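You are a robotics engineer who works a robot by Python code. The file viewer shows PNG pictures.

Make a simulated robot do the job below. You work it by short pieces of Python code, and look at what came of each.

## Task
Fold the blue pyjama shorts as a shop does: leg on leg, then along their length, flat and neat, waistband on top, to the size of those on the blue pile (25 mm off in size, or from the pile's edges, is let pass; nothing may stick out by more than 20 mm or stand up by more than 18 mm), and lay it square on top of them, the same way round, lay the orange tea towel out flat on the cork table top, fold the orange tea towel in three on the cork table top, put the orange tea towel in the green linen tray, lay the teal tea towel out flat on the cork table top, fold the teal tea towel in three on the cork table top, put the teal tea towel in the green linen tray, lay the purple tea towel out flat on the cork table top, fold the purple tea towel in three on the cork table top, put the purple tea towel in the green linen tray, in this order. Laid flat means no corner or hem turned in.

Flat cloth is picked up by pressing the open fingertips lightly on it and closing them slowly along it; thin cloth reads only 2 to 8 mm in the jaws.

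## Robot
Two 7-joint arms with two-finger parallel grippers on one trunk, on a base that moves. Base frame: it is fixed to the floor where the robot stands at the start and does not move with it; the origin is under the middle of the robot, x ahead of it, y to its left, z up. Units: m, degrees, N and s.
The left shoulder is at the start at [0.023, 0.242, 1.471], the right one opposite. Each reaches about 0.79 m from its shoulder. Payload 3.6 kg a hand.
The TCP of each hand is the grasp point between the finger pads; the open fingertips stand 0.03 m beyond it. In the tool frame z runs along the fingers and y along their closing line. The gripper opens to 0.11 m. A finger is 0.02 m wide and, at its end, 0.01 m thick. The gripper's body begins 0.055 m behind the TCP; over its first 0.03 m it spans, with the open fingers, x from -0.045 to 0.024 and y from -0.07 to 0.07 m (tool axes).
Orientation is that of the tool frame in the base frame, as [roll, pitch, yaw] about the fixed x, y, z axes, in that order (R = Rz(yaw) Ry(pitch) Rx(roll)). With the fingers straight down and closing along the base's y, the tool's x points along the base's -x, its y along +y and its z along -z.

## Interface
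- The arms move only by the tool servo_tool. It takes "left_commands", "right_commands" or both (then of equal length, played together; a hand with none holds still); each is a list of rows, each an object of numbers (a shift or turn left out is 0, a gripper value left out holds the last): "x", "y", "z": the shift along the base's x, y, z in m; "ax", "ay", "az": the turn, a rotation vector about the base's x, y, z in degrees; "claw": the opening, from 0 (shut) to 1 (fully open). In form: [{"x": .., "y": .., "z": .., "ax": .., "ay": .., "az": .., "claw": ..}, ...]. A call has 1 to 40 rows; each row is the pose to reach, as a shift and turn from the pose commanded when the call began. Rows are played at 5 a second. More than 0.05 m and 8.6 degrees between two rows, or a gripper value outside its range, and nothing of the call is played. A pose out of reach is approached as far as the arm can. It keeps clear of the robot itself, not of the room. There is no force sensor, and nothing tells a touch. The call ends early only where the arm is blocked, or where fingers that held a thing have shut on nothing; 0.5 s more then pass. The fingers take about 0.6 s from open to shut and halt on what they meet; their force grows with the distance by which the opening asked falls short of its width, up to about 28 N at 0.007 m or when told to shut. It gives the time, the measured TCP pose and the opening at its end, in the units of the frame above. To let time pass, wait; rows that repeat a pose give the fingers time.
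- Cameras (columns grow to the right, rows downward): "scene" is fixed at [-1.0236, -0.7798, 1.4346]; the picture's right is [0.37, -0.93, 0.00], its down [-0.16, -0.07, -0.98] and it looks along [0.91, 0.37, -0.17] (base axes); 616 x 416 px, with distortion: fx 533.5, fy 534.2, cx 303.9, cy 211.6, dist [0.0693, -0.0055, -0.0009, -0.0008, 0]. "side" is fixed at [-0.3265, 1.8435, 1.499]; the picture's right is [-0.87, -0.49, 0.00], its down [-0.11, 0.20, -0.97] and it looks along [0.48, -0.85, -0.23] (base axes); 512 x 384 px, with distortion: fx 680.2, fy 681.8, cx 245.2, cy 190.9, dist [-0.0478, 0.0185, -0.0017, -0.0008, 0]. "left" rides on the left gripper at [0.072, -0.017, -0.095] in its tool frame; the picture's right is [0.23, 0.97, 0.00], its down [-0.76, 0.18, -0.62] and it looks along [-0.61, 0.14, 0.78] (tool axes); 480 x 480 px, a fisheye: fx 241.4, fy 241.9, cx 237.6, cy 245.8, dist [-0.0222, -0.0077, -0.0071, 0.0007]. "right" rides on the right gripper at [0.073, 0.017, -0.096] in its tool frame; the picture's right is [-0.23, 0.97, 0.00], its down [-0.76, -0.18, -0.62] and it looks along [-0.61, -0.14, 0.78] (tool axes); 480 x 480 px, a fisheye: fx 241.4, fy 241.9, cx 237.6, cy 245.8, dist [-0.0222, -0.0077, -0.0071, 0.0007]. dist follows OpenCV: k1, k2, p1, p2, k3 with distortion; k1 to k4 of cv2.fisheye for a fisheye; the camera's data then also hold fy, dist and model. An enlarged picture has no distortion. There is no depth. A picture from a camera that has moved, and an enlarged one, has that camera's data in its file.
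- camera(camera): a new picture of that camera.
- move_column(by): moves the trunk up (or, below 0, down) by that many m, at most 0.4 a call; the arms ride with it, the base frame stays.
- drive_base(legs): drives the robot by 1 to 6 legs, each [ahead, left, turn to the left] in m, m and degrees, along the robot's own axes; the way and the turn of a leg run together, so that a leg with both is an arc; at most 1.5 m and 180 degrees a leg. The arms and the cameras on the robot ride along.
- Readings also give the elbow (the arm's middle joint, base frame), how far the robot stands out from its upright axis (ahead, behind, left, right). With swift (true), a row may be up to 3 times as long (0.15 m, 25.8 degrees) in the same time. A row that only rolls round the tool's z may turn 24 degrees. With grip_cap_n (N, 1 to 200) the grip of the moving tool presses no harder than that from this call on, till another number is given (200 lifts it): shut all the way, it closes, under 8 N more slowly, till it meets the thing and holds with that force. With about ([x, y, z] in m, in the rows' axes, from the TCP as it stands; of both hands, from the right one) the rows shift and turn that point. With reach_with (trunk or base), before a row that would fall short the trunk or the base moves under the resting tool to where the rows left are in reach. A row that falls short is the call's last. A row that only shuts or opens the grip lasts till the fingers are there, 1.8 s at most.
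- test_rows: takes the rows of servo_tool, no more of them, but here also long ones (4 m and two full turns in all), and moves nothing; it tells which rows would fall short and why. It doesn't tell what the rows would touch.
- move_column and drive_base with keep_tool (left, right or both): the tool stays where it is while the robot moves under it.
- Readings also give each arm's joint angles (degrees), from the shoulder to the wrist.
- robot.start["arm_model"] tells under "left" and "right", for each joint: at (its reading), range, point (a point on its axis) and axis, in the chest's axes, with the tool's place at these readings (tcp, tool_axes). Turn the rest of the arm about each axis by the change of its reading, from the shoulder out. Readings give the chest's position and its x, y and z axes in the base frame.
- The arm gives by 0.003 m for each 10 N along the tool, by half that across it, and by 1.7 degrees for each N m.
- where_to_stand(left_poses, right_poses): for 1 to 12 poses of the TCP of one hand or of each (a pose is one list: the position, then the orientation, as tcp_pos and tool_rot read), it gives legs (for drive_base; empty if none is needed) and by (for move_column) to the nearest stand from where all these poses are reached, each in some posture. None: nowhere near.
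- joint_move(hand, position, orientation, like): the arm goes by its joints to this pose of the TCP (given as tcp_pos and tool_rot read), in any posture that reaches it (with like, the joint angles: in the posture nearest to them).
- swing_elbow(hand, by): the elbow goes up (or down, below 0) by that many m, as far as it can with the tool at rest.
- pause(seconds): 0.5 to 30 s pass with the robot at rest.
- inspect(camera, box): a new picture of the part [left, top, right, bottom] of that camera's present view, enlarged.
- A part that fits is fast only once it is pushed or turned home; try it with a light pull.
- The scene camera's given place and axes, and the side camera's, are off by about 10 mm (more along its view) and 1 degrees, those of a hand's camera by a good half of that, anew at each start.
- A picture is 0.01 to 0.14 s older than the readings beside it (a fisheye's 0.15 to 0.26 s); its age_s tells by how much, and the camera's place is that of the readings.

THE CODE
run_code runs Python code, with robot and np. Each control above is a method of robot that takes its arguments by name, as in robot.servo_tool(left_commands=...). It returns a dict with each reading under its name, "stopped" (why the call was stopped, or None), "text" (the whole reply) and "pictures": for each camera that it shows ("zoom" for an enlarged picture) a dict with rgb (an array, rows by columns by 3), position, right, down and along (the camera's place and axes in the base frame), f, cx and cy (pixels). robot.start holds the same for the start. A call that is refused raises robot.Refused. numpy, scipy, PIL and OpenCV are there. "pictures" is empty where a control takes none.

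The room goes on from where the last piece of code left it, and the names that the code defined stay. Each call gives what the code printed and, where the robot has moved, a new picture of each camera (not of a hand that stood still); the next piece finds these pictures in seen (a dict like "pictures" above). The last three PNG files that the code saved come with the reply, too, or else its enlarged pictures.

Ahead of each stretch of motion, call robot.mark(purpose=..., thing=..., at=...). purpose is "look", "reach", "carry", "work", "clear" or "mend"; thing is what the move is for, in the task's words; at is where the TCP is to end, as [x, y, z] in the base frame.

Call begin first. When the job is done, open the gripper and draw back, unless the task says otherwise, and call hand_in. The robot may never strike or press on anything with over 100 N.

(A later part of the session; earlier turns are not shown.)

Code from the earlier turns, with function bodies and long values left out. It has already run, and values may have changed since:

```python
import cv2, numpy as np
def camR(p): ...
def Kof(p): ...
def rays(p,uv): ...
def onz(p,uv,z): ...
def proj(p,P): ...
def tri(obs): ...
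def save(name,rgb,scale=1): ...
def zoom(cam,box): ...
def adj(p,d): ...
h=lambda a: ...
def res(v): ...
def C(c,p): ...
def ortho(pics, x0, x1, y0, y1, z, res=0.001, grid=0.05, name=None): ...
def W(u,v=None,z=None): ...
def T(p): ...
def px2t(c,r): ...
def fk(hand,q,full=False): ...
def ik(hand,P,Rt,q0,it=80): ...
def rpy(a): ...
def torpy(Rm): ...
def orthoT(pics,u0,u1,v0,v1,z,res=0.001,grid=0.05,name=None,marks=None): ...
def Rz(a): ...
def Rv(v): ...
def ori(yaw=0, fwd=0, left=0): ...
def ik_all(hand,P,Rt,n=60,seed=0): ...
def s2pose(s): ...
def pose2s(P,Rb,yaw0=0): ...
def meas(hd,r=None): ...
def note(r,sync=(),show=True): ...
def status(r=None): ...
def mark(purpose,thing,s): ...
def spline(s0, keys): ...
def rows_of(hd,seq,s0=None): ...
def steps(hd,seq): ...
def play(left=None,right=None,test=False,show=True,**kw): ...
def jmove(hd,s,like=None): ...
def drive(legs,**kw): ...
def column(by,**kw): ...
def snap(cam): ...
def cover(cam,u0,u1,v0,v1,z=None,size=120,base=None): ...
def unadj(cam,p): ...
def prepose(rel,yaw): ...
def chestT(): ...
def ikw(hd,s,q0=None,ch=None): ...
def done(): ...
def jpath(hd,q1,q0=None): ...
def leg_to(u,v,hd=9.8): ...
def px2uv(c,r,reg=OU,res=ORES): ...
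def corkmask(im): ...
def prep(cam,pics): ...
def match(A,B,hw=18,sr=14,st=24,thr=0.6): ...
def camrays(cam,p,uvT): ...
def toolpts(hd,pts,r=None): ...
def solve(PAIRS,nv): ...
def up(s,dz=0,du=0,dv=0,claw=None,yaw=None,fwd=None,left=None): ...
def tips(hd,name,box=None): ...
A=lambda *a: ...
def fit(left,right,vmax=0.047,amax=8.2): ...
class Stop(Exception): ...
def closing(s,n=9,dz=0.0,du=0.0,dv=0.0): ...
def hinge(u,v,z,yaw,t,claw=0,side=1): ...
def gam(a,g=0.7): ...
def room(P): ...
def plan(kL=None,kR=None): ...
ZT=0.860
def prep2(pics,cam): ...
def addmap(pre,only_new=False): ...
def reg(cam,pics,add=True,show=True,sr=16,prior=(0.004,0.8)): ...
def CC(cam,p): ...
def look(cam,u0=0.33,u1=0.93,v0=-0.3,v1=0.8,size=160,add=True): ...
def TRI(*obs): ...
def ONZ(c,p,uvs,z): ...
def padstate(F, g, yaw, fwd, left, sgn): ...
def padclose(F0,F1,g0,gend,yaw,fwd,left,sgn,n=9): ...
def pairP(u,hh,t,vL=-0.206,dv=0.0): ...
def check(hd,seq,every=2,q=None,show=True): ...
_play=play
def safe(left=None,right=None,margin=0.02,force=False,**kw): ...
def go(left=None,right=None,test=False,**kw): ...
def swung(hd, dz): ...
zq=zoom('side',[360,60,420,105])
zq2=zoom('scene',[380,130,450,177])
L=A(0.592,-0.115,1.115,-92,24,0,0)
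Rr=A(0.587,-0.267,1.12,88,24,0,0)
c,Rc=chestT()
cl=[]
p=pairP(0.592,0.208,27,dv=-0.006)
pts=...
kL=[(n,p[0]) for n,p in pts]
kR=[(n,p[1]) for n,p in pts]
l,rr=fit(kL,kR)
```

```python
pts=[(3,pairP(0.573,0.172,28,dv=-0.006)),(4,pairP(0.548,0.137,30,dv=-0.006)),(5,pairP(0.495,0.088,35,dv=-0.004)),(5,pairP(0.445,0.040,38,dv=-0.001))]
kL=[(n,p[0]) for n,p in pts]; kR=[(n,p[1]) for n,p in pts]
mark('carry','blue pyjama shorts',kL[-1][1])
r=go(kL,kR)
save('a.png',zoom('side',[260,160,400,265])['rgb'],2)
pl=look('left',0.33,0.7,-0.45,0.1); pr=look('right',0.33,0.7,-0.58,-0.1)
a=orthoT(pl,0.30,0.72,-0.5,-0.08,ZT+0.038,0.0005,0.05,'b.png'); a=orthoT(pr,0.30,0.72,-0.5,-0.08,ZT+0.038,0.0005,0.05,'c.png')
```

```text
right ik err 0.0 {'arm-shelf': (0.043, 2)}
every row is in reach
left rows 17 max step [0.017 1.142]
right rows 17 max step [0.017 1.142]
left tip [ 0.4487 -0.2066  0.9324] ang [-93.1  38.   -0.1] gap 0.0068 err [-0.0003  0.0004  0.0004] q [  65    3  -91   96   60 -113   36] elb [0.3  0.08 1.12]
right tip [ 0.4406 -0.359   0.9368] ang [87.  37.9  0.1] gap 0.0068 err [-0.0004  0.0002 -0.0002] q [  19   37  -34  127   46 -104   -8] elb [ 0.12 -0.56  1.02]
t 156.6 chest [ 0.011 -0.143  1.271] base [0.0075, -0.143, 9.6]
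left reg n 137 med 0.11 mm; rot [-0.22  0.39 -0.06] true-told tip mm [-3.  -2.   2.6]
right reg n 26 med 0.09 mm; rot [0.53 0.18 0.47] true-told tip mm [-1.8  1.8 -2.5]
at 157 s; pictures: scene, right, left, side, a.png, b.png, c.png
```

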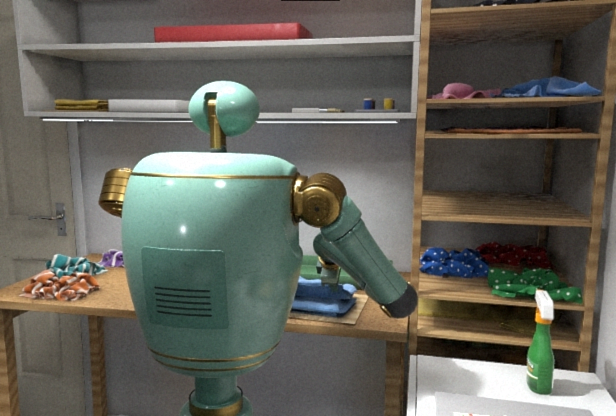

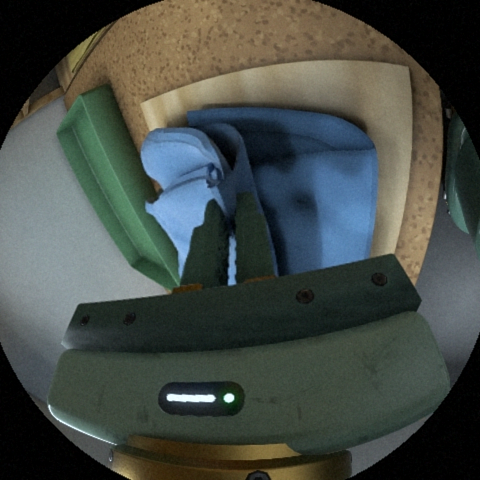

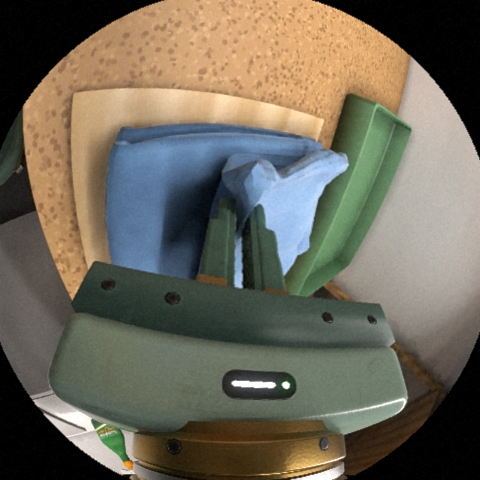

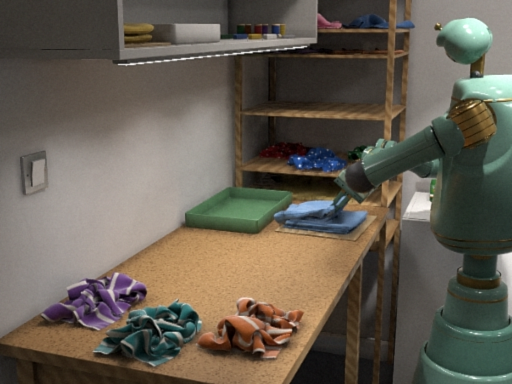

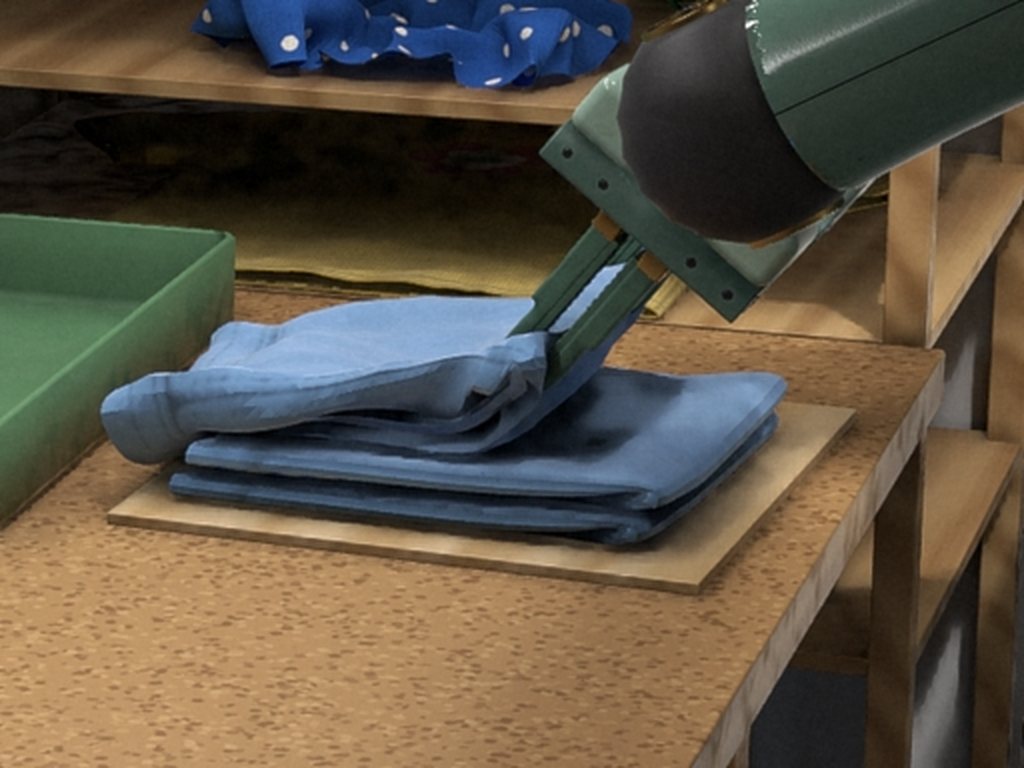

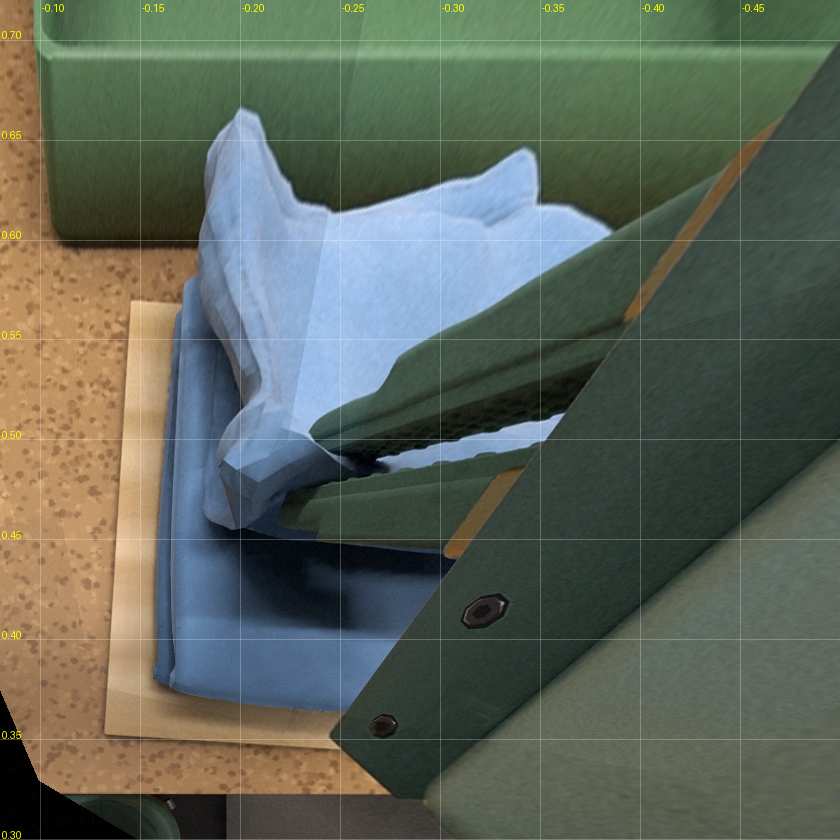

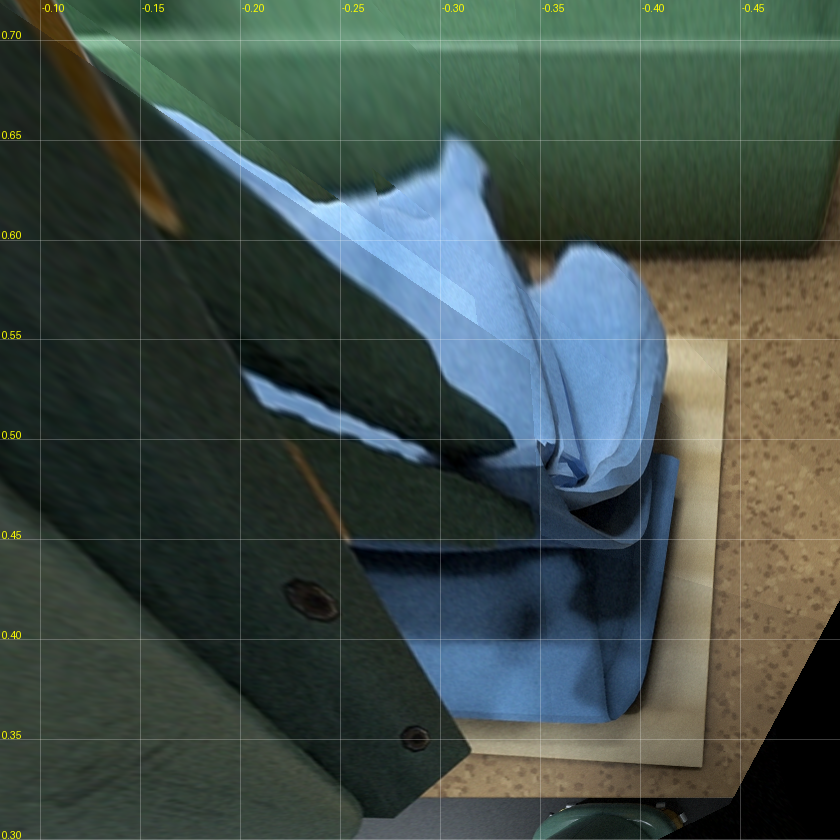

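```python
L,Rr=pairP(0.411,0.017,38,dv=0.002)
def rel(s,sgn):
    Rt=ori(*s[3:6]); N=s[:3]+sgn*Rt[:,1]*0.0035
    o=padstate(N,0.04,*s[3:6],sgn); return o,up(o,0.002,-0.045),up(o,0.05,-0.055)
oL=rel(L,-1); oR=rel(Rr,1)
kL=[(4,L),(1,L),(3,oL[0]),(4,oL[1]),(3,oL[2]),(7,A(0.44,-0.195,1.03,-93,12,0,0.6))]
kR=[(4,Rr),(1,Rr),(3,oR[0]),(4,oR[1]),(3,oR[2]),(7,A(0.435,-0.345,1.03,87,12,0,0.6))]
mark('clear','blue pyjama shorts',kL[-1][1])
r=go(kL,kR)
save('a.png',zoom('side',[270,180,390,270])['rgb'],2)
pl=look('left',0.33,0.7,-0.45,0.1); pr=look('right',0.33,0.7,-0.58,-0.1)
PILE=np.array([[0.599,-0.177],[0.588,-0.33],[0.553,-0.33],[0.529,-0.343],[0.527,-0.403],[0.511,-0.419],[0.39,-0.399],[0.366,-0.385],[0.371,-0.27],[0.381,-0.171],[0.599,-0.177]])
a=orthoT(pl,0.30,0.72,-0.5,-0.08,ZT+0.045,0.0005,0.05,'b.png',[PILE]); a=orthoT(pr,0.30,0.72,-0.5,-0.08,ZT+0.045,0.0005,0.05,'c.png',[PILE])
```

```text
right ik err 0.0164 {'arm-shelf': (0.031, 21)}
right hand would fall short: row 15, 16 (row 15: joint 4 at its end (1 is at the shoulder); short by 0.013 m and 0.0 degrees; another posture of the arm reaches the last pose; with reach_with the robot looks for a place from which the rows are in reach)
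Traceback (most recent call last):
  File "code68", line 10, in <module>
    r=go(kL,kR)
  File "code63", line 35, in go
    return safe(l,r,**kw)
  File "code63", line 25, in safe
    if not force and (not ok or 'every row' not in t['text']): raise Stop('not played')
                                                               ^^^^^^^^^^^^^^^^^^^^^^^^
Stop: not played
at 157 s; pictures: scene, side
```

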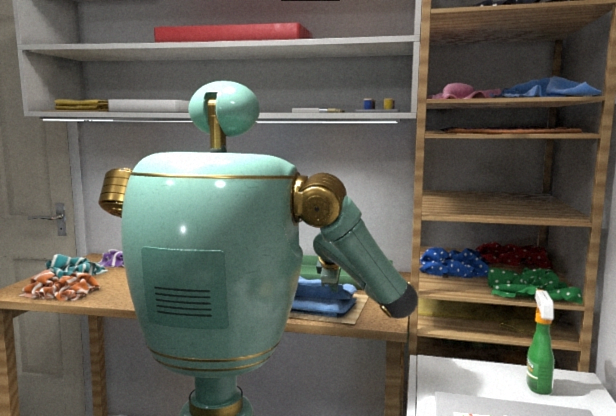

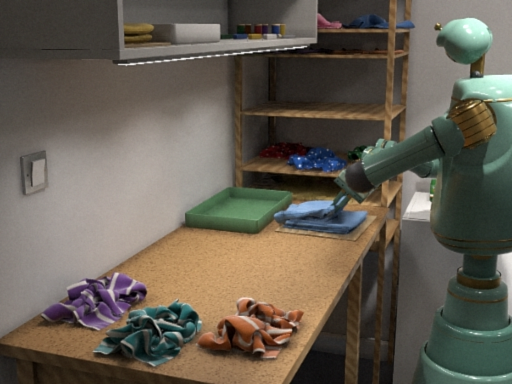

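```python
def rel(s,sgn):
    Rt=ori(*s[3:6]); N=s[:3]+sgn*Rt[:,1]*0.0035
    return padstate(N,0.04,s[3],36,0,sgn),padstate(N+[-0.047,0,0.002],0.065,s[3],26,0,sgn),padstate(N+[-0.047,0,0.05],0.065,s[3],17,0,sgn)
oL=rel(L,-1); oR=rel(Rr,1)
kL=[(4,L),(1,L),(3,oL[0]),(4,oL[1]),(3,oL[2]),(7,A(0.45,-0.195,1.02,-93,14,0,0.6))]
kR=[(4,Rr),(1,Rr),(3,oR[0]),(4,oR[1]),(3,oR[2]),(7,A(0.44,-0.335,1.02,87,14,0,0.6))]
r=go(kL,kR)
save('a.png',zoom('side',[270,180,390,270])['rgb'],2)
pl=look('left',0.33,0.7,-0.45,0.1); pr=look('right',0.33,0.7,-0.58,-0.1)
PILE=np.array([[0.599,-0.177],[0.588,-0.33],[0.553,-0.33],[0.529,-0.343],[0.527,-0.403],[0.511,-0.419],[0.39,-0.399],[0.366,-0.385],[0.371,-0.27],[0.381,-0.171],[0.599,-0.177]])
a=orthoT(pl,0.30,0.72,-0.5,-0.08,ZT+0.045,0.0005,0.05,'b.png',[PILE]); a=orthoT(pr,0.30,0.72,-0.5,-0.08,ZT+0.045,0.0005,0.05,'c.png',[PILE])
```

```text
right ik err 0.0001 {'arm-shelf': (0.036, 21)}
every row is in reach
left rows 22 max step [0.019 3.539]
right rows 22 max step [0.019 3.539]
left tip [ 0.4496 -0.1951  1.02  ] ang [-92.9  13.9   0. ] gap 0.0652 err [-0.0004 -0.0001 -0.    ] q [  75    2  -74   89  101 -128   31] elb [0.33 0.08 1.17]
right tip [ 0.4397 -0.3347  1.02  ] ang [87.  14.  -0.1] gap 0.0656 err [-0.0003  0.0003 -0.    ] q [  55   37  -48  118  108 -141   25] elb [ 0.24 -0.56  1.12]
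t 161.9 chest [ 0.011 -0.143  1.271] base [0.0075, -0.143, 9.6]
left reg n 180 med 0.09 mm; rot [-0.32  0.4  -0.11] true-told tip mm [-3.2 -1.7  3.1]
right reg n 33 med 0.07 mm; rot [0.43 0.24 0.34] true-told tip mm [-2.2  0.6 -1.2]
at 162 s; pictures: scene, right, left, side, a.png, b.png, c.png
```

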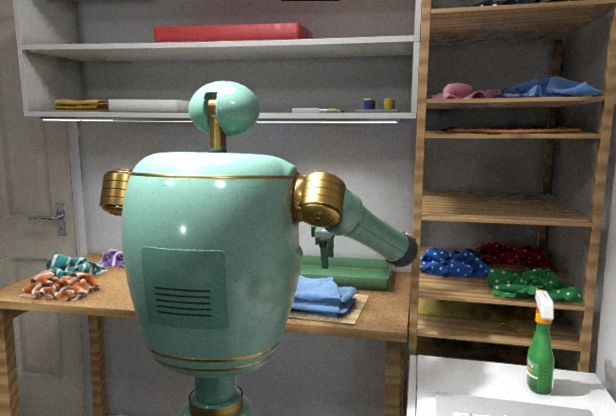

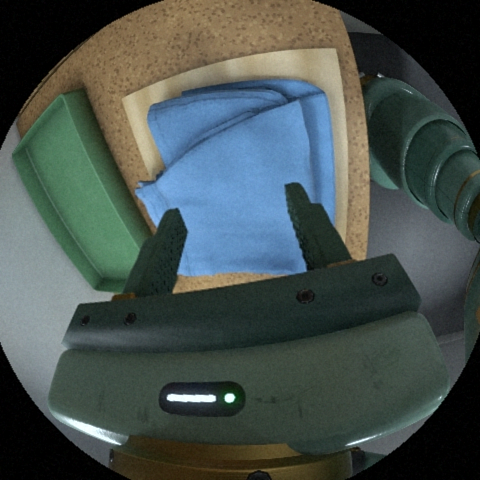

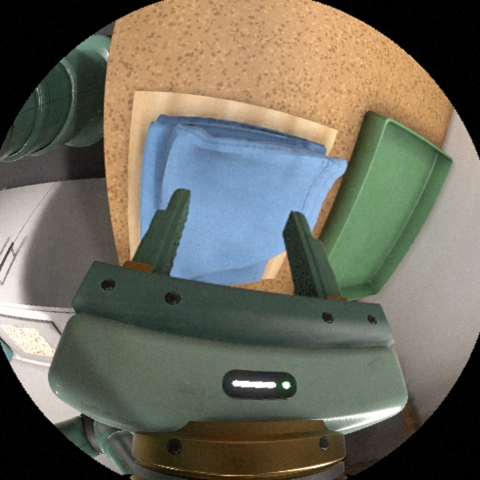

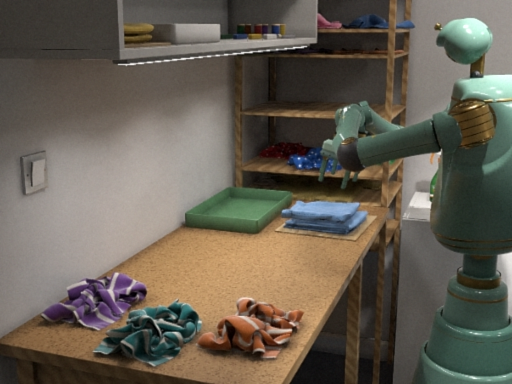

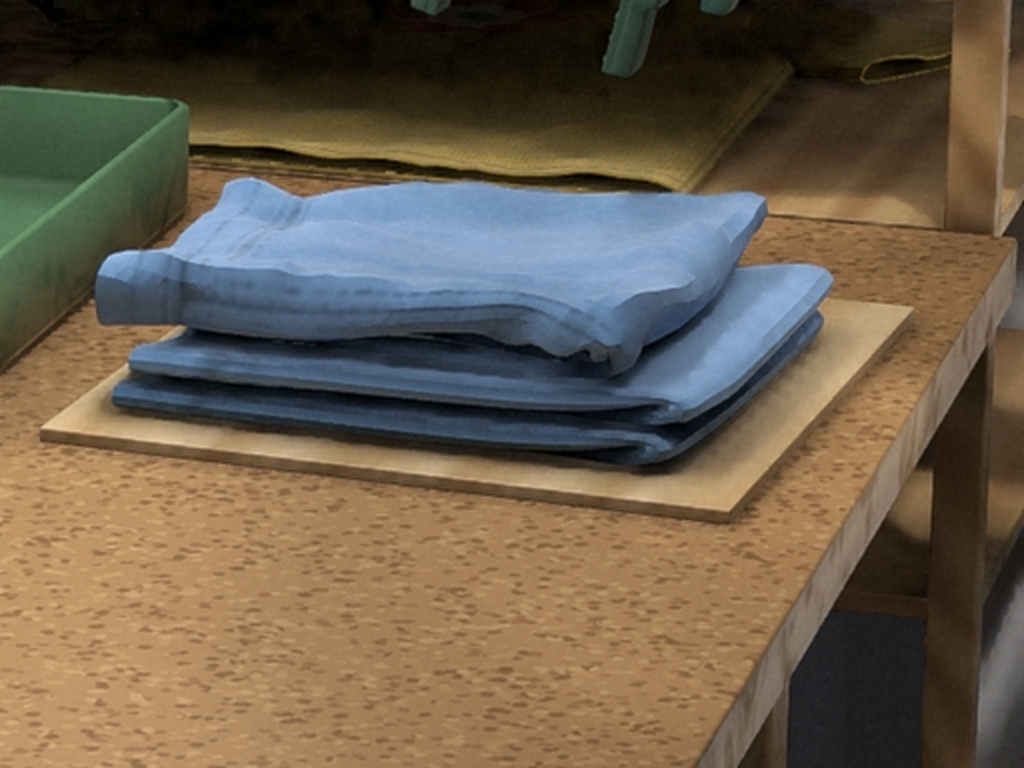

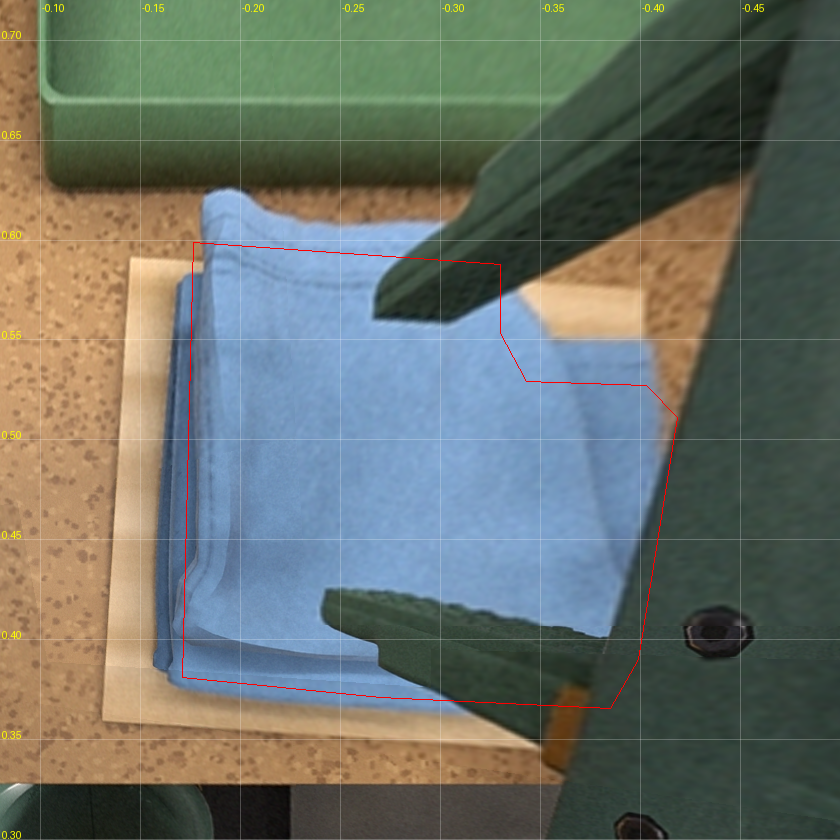

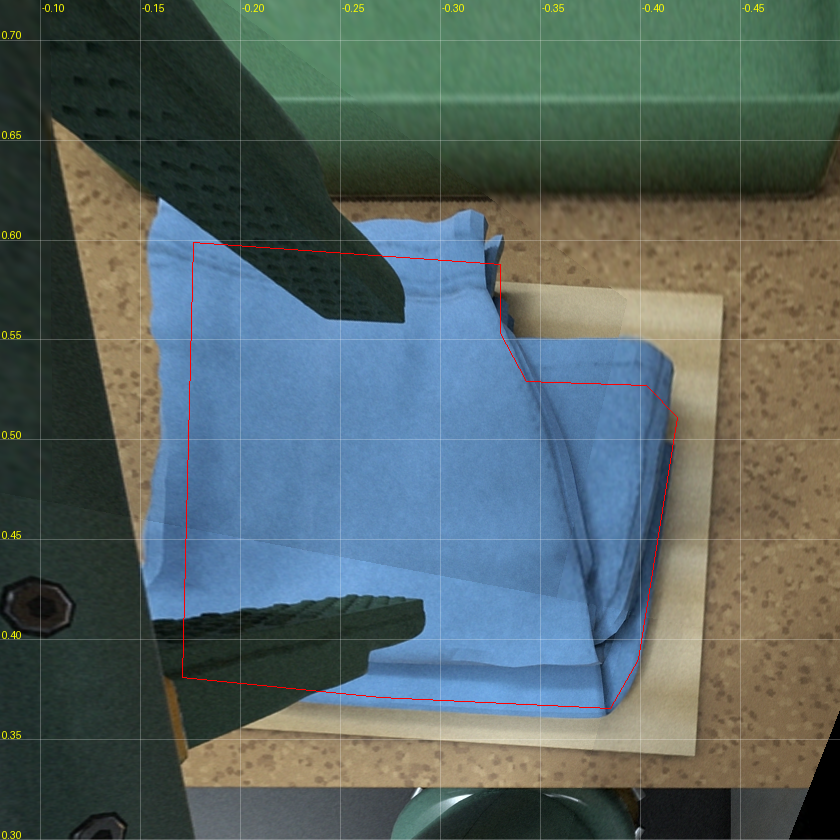

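```python
pL=A(0.437,-0.200,0.899,-93,0,0,0.42); pR=A(0.427,-0.357,0.903,87,0,0,0.42)
mark('work','blue pyjama shorts',pL)
r=go([(5,up(pL,0.04,0.008)),(5,pL)],[(5,up(pR,0.04,0.008)),(5,pR)])
save('a.png',zoom('side',[270,180,390,270])['rgb'],2)
```

```text
right ik err 0.0 {'arm-shelf': (0.027, 0)}
every row is in reach
left rows 10 max step [0.019 3.64 ]
right rows 10 max step [0.019 3.64 ]
left tip [ 0.4364 -0.1996  0.9006] ang [-93.    0.2   0.1] gap 0.0452 err [-0.0006  0.0004  0.0016] q [  63   -3  -73   70   93 -116   13] elb [0.3  0.06 1.11]
right tip [ 0.4269 -0.357   0.9037] ang [87.1  0.4  0.1] gap 0.0456 err [-0.0001  0.      0.0007] q [  41   33  -43  102   99 -134    7] elb [ 0.21 -0.54  1.06]
t 164.4 chest [ 0.011 -0.143  1.27 ] base [0.0075, -0.143, 9.6]
at 164 s; pictures: scene, right, left, side, a.png
```

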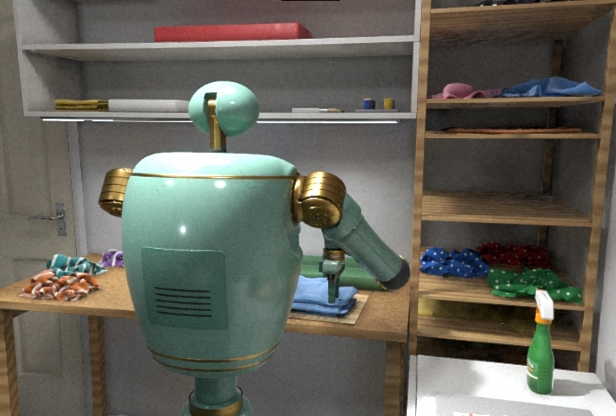

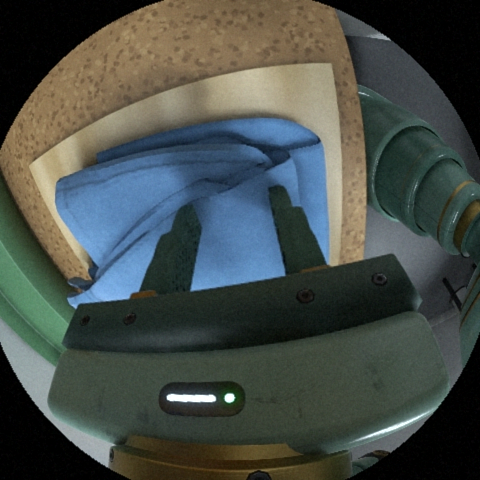

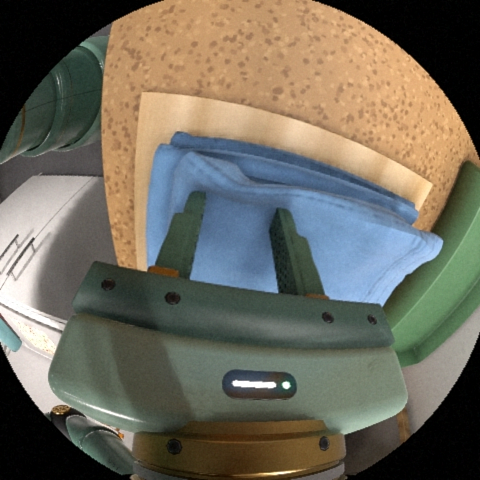

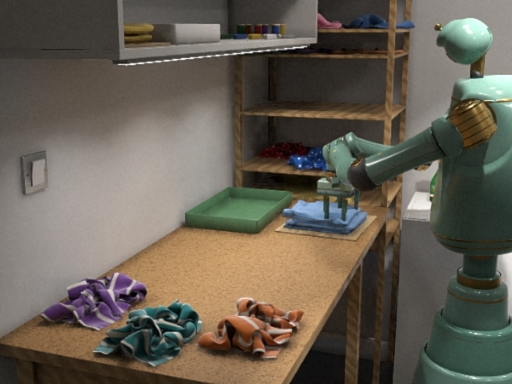

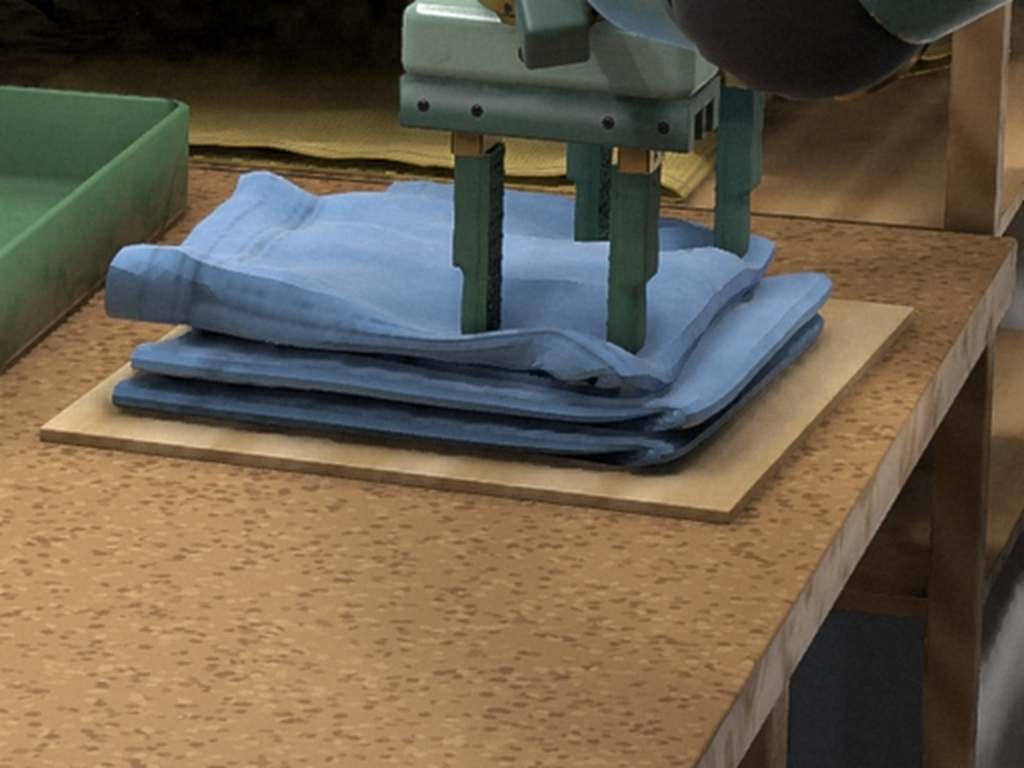

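```python
r=go([(4,up(pL,-0.001,-0.009,0.002)),(3,up(pL,0.04,-0.009,0.002)),(6,A(0.51,-0.20,1.0,-93,12,0,0.42))],[(4,up(pR,-0.0015,-0.009)),(3,up(pR,0.04,-0.009)),(6,A(0.50,-0.335,1.0,87,12,0,0.42))])
za=zoom('side',[270,180,390,270]); save('a.png',za['rgb'],2)
pl=look('left',0.33,0.7,-0.45,0.1); pr=look('right',0.33,0.7,-0.58,-0.1)
a=orthoT(pl,0.30,0.72,-0.5,-0.08,ZT+0.048,0.0005,0.05,'b.png',[PILE]); a=orthoT(pr,0.30,0.72,-0.5,-0.08,ZT+0.048,0.0005,0.05,'c.png',[PILE])
```

```text
right ik err 0.0002 {'arm-shelf': (0.03, 10)}
every row is in reach
left rows 13 max step [0.02 2.75]
right rows 13 max step [0.021 2.75 ]
left tip [ 0.5101 -0.2     1.0009] ang [-93.   12.1  -0. ] gap 0.0452 err [0.0001 0.     0.0009] q [  75   -4  -70   69   92 -119   12] elb [0.33 0.05 1.17]
right tip [ 0.4995 -0.3354  1.0002] ang [87. 12. -0.] gap 0.0456 err [-0.0005 -0.0004  0.0002] q [  54   28  -42  100  100 -139   11] elb [ 0.26 -0.52  1.1 ]
t 167.4 chest [ 0.012 -0.143  1.27 ] base [0.0075, -0.143, 9.6]
left reg n 138 med 0.09 mm; rot [-0.24  0.97 -0.09] true-told tip mm [-2.2 -1.9  2.7]
right reg n 23 med 0.08 mm; rot [0.31 0.4  0.37] true-told tip mm [-2.4  1.1 -3.7]
at 167 s; pictures: scene, right, left, side, a.png, b.png, c.png
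```

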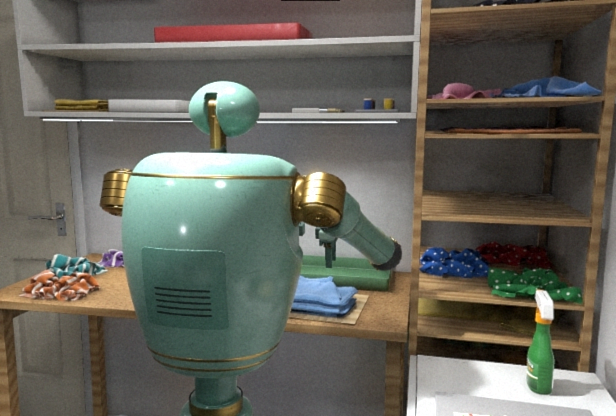

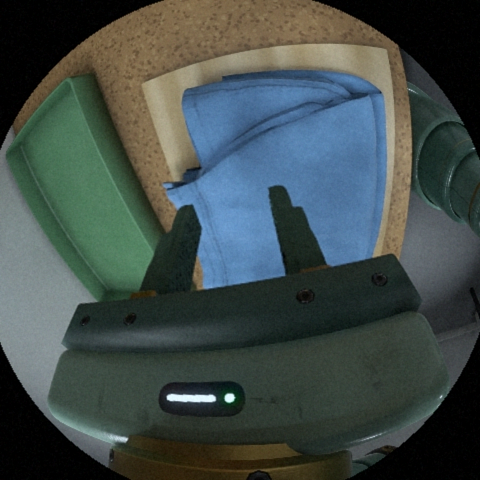

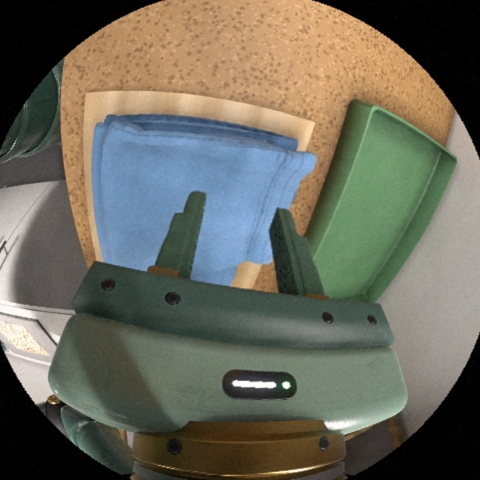

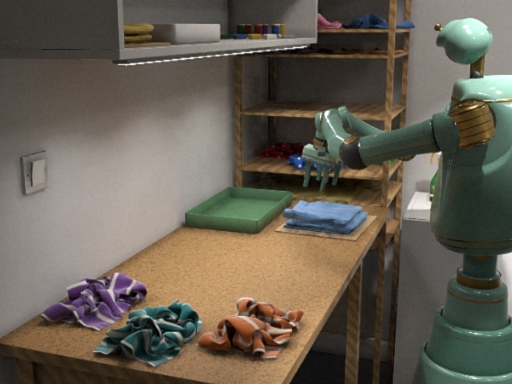

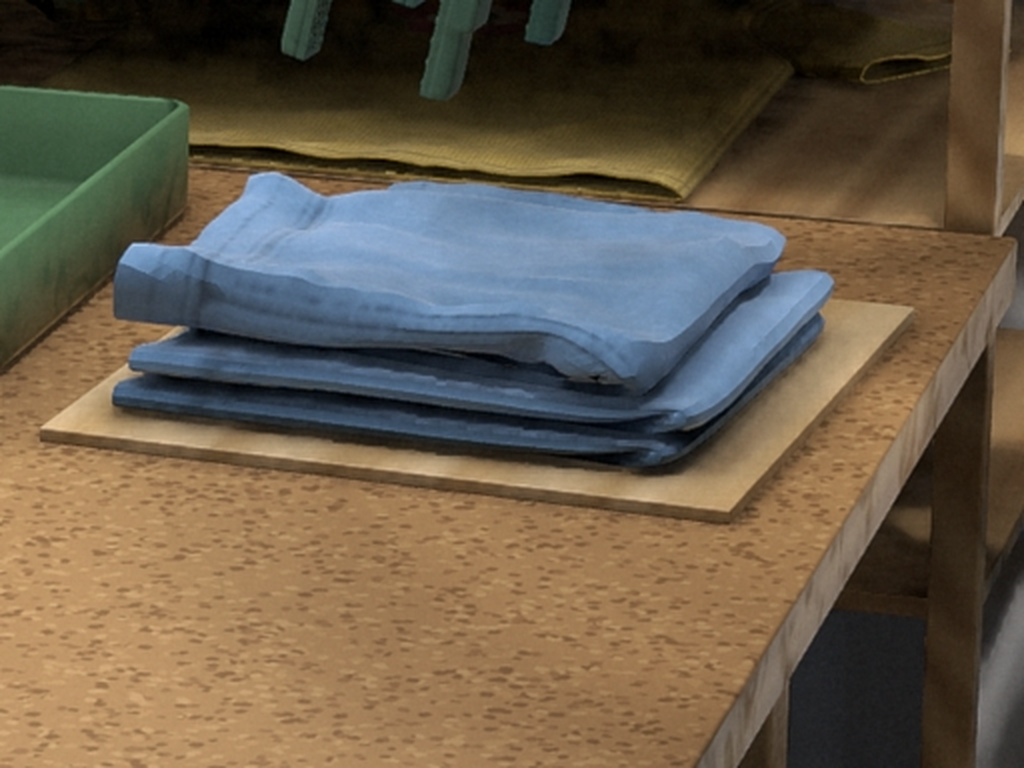

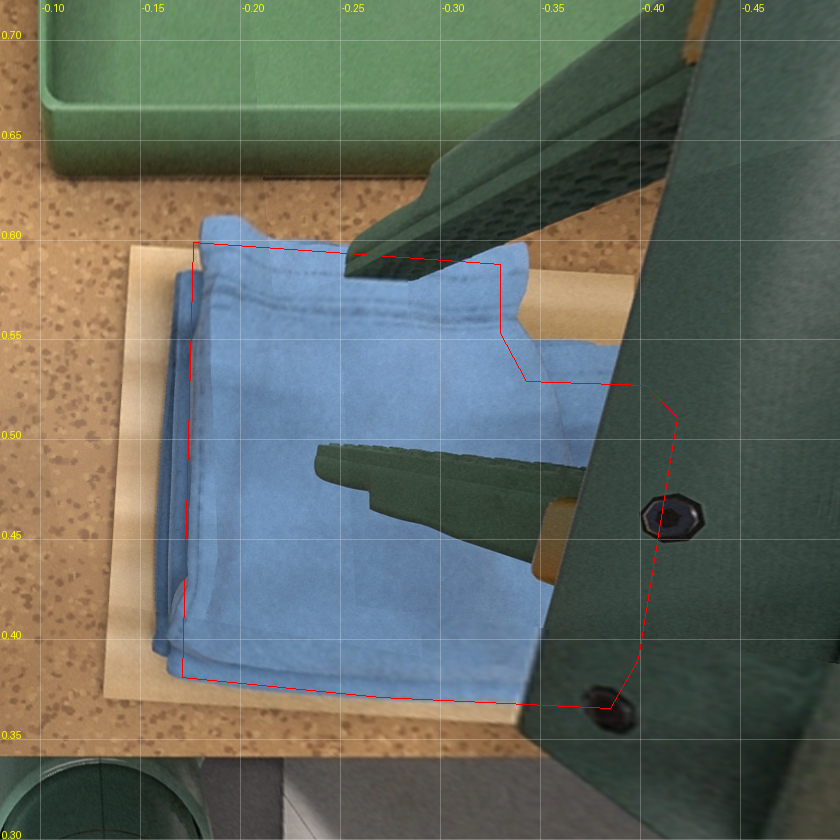

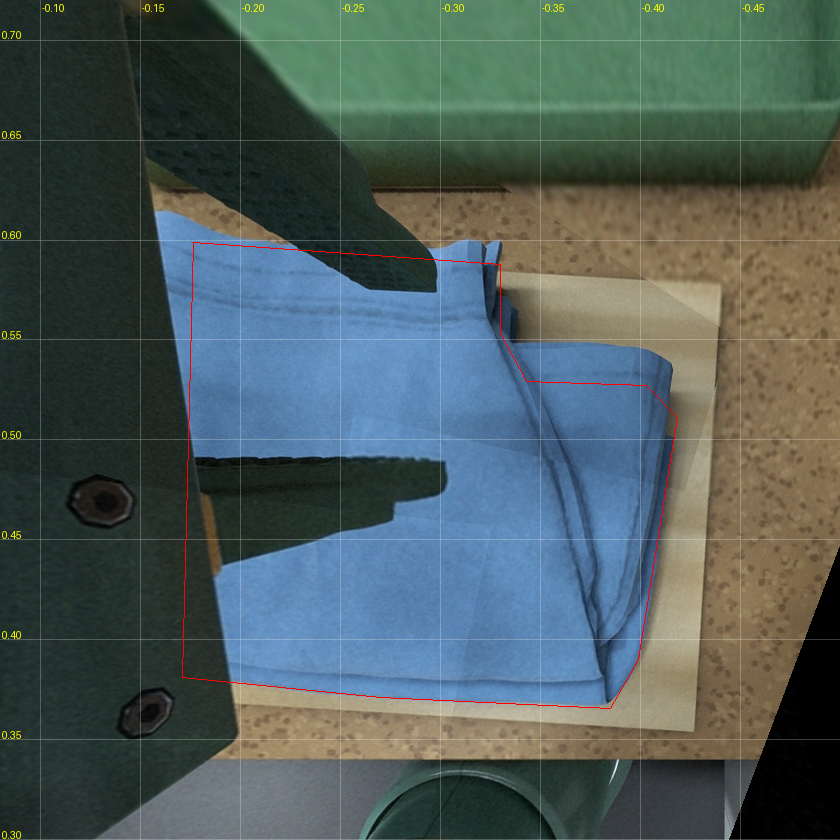

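```python
def pats(seq,lift=0.035):
    k=[]
    for s,d in seq:
        k+=[(4,up(s,lift)),(4,s),(2,up(s,-0.0005,d[0],d[1])),(3,up(s,lift,d[0],d[1]))]
    return k
kL=pats([(A(0.596,-0.192,0.894,-93,16,0,0.1),(0,0.007)),(A(0.545,-0.190,0.897,-93,10,0,0.1),(0,0.007))])+[(5,A(0.50,-0.17,0.99,-93,12,-5,0.3))]
kR=pats([(A(0.588,-0.316,0.899,87,10,0,0.1),(0,-0.005)),(A(0.53,-0.342,0.902,87,6,0,0.1),(0,-0.005))])+[(5,A(0.50,-0.32,0.99,87,12,0,0.3))]
mark('work','blue pyjama shorts',kL[1][1])
r=go(kL,kR)
za=zoom('side',[270,180,390,270]); save('a.png',za['rgb'],2)
zb=zoom('scene',[285,260,375,320]); save('b.png',zb['rgb'],1.6)
```

```text
left ik err 0.0134 {}
every row is in reach
left rows 31 max step [0.035 2.062]
right rows 31 max step [0.035 1.636]
left tip [ 0.4999 -0.1698  0.99  ] ang [-92.8  12.   -4.9] gap 0.0334 err [-0.0001  0.0002 -0.    ] q [  70    5  -67   81   91 -117   12] elb [0.32 0.1  1.15]
right tip [ 0.5    -0.3208  0.9891] ang [86.8 12.2 -0.1] gap 0.0332 err [ 0.     -0.0008 -0.0009] q [  53   26  -42  100   96 -139   11] elb [ 0.26 -0.5   1.09]
t 174.2 chest [ 0.012 -0.143  1.27 ] base [0.0075, -0.143, 9.6]
at 174 s; pictures: scene, right, left, side, a.png, b.png
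```

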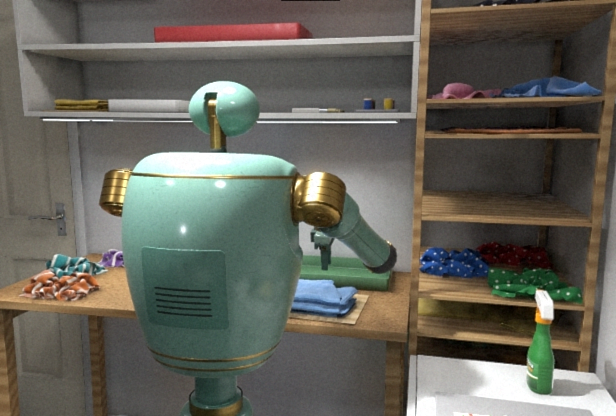

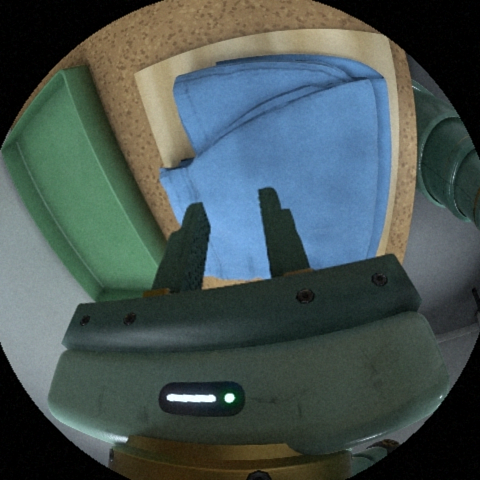

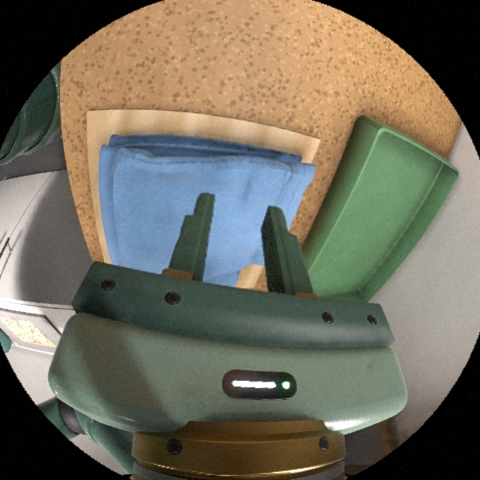

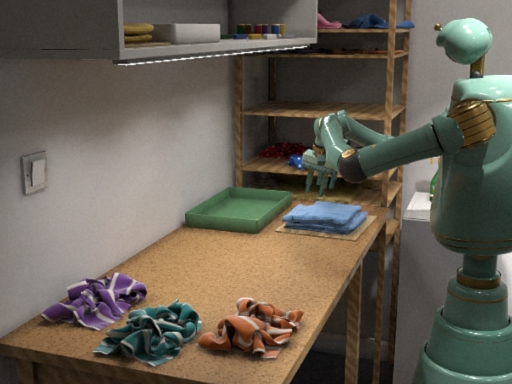

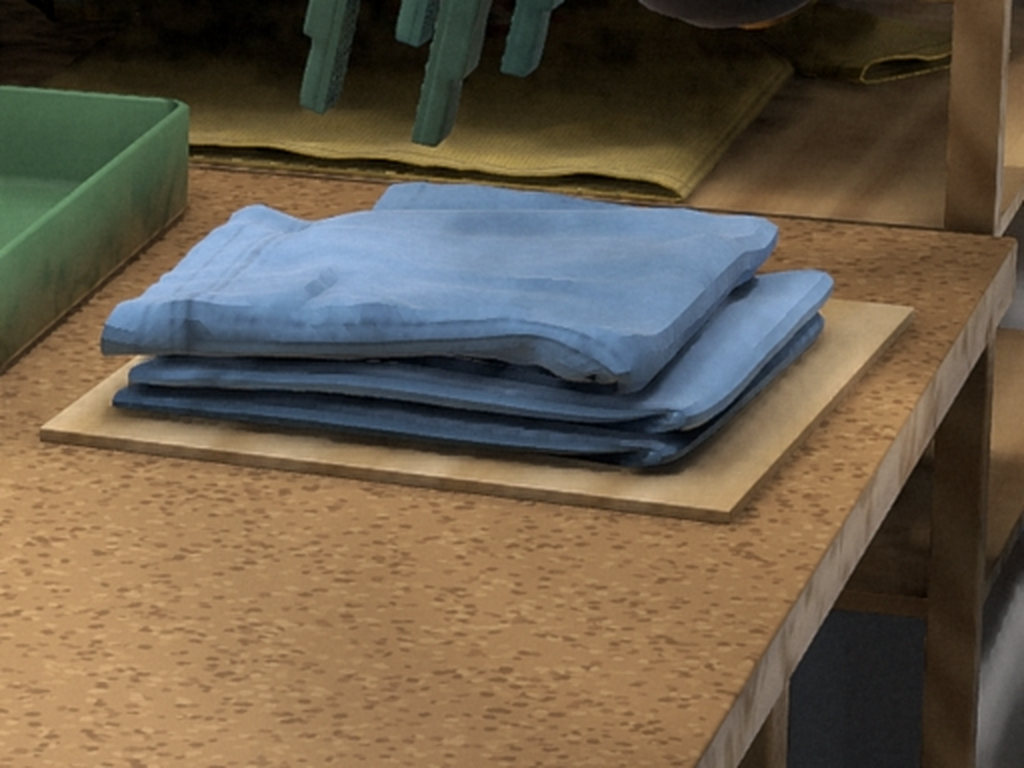

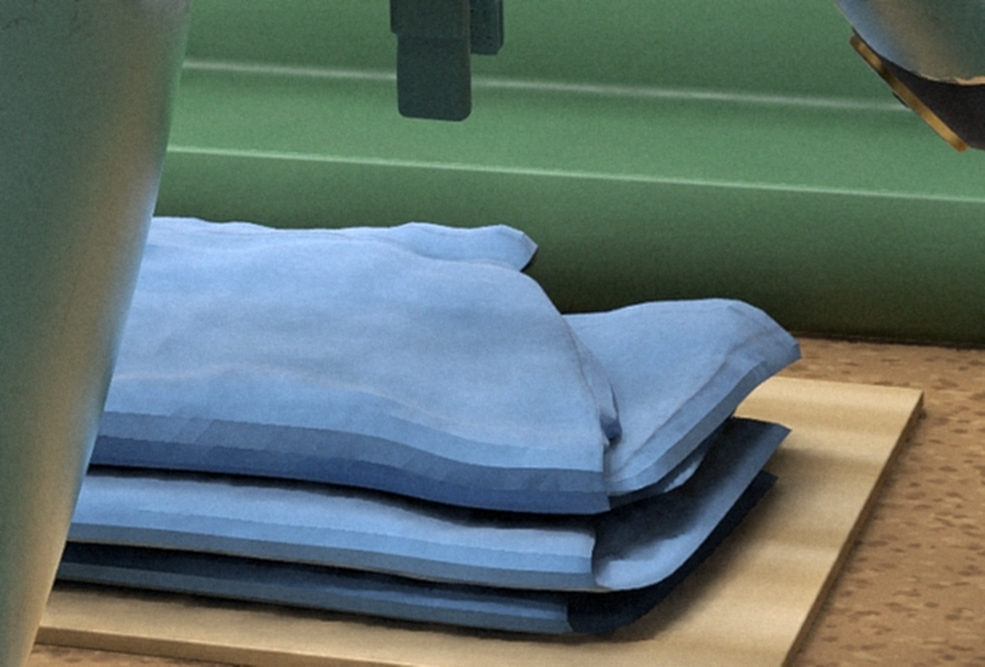

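```python
def hires(cam,u0,u1,v0,v1,z,size=100): return [CC(cam,p) for p in cover(cam,u0,u1,v0,v1,z=z,size=size)]
def sweep(pa,pb,u0,u1,v0,v1,zs,res=0.001,s1=1.0,s2=5,win=21):
    sc=[]
    for z in zs:
        g=[]
        for p in(pa,pb):
            im=cv2.cvtColor(orthoT(p,u0,u1,v0,v1,z,res),cv2.COLOR_RGB2GRAY).astype(np.float32)
            x=cv2.GaussianBlur(im,(0,0),s1)-cv2.GaussianBlur(im,(0,0),s2); x/=np.sqrt(cv2.GaussianBlur(x*x,(0,0),4)+0.05); g.append(x)
        f=lambda x:cv2.boxFilter(x,-1,(win,win))
        sc.append(f(g[0]*g[1])/np.sqrt(f(g[0]**2)*f(g[1]**2)+1e-6))
    sc=np.array(sc); return np.array(zs)[sc.argmax(0)],sc.max(0)
pl=look('left',0.33,0.7,-0.45,0.1); pr=look('right',0.33,0.7,-0.58,-0.1)
pa=hires('left',0.36,0.62,-0.43,-0.16,0.91); pb=hires('right',0.36,0.62,-0.43,-0.16,0.91)
zs=np.arange(0.885,0.945,0.001)
Hh,Sc=sweep(pa[1:],pb[1:],0.35,0.63,-0.44,-0.15,zs)
for r_ in range(10,Hh.shape[0],15):
    print('%.3f'%(0.63-r_*0.001),' '.join(('%3d'%round((Hh[r_,c_]-0.86)*1000) if Sc[r_,c_]>0.45 else '  .') for c_ in range(10,Hh.shape[1],15)))
a=orthoT(pa,0.30,0.72,-0.5,-0.08,ZT+0.048,0.0005,0.05,'b.png',[PILE]); a=orthoT(pb,0.30,0.72,-0.5,-0.08,ZT+0.048,0.0005,0.05,'c.png',[PILE])
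zr=zoom('right',[150,30,290,170]); save('a.png',zr['rgb'],2)
```

```text
left reg n 147 med 0.09 mm; rot [-0.44  0.22 -0.16] true-told tip mm [-2.1 -1.2  4.9]
right reg n 14 med 0.08 mm; rot [0.24 0.25 0.31] true-told tip mm [-1.5  2.4 -2.2]
0.620   .   .   .   .   .  29  69  68   .   .   .  76   .   .  64  73   .   .   .
0.605   .   .  54   .   .   .   .   .   .   .   .   .   .   .   .   .   .   .   .
0.590  31   .  58  70   .   .   .   .   .   .   .   .  39  30  25  29  25  25   .
0.575   .   .  53  52   .   .  29  25   .   .   .   .  41  45  48  28  26   .   .
0.560  62  57  55  55   .   .  25  39  38   .  50  72   .  37  39  32   .   .   .
0.545  60  56  56  57   .   .  48  57  79  72  55  81  81   .  41  32   .   .  76
0.530  59  50  56  58  58  47   .  58  58   .   .  56  54  53   .   .  27   .  76
0.515   .  50  56  63  58   .  58  58  58  56  56  55  54   .  37   .  25   .  75
0.500   .   .   .   .   .   .   .   .   .  62   .   .   .   .   .   .   .   .   .
0.485  28  74  55  69   .  59  54  60   .   .   .   .   .   .   .   .   .   .   .
0.470   .  52  52   .   .  77   .   .   .   .   .   .   .   .   .  51   .   .   .
0.455   .  70  61  81  50  52   .   .   .   .   .   .   .  44   .   .   .   .   .
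0.440  34  44   .  80  53  53   .  58  58   .   .   .   .  82   .   .   .   .   .
0.425  44   .   .  79  79   .  42   .  60   .   .   .   .   .   .   .   .  84   .
0.410   .   .  41  51  78  77  41   .  63  62   .  64   .   .   .   .   .  84  84
0.395   .  31   .  46  46  45  59  61  62  61   .   .   .  33   .   .   .  83  83
0.380   .   .   .  46  44  36  36  41  44  37  27  32   .   .   .   .   .  82   .
0.365   .   .  25  25  79  25  82  80   .  28  26  25   .   .   .   .   .   .  76
at 174 s; pictures: b.png, c.png, a.png
```

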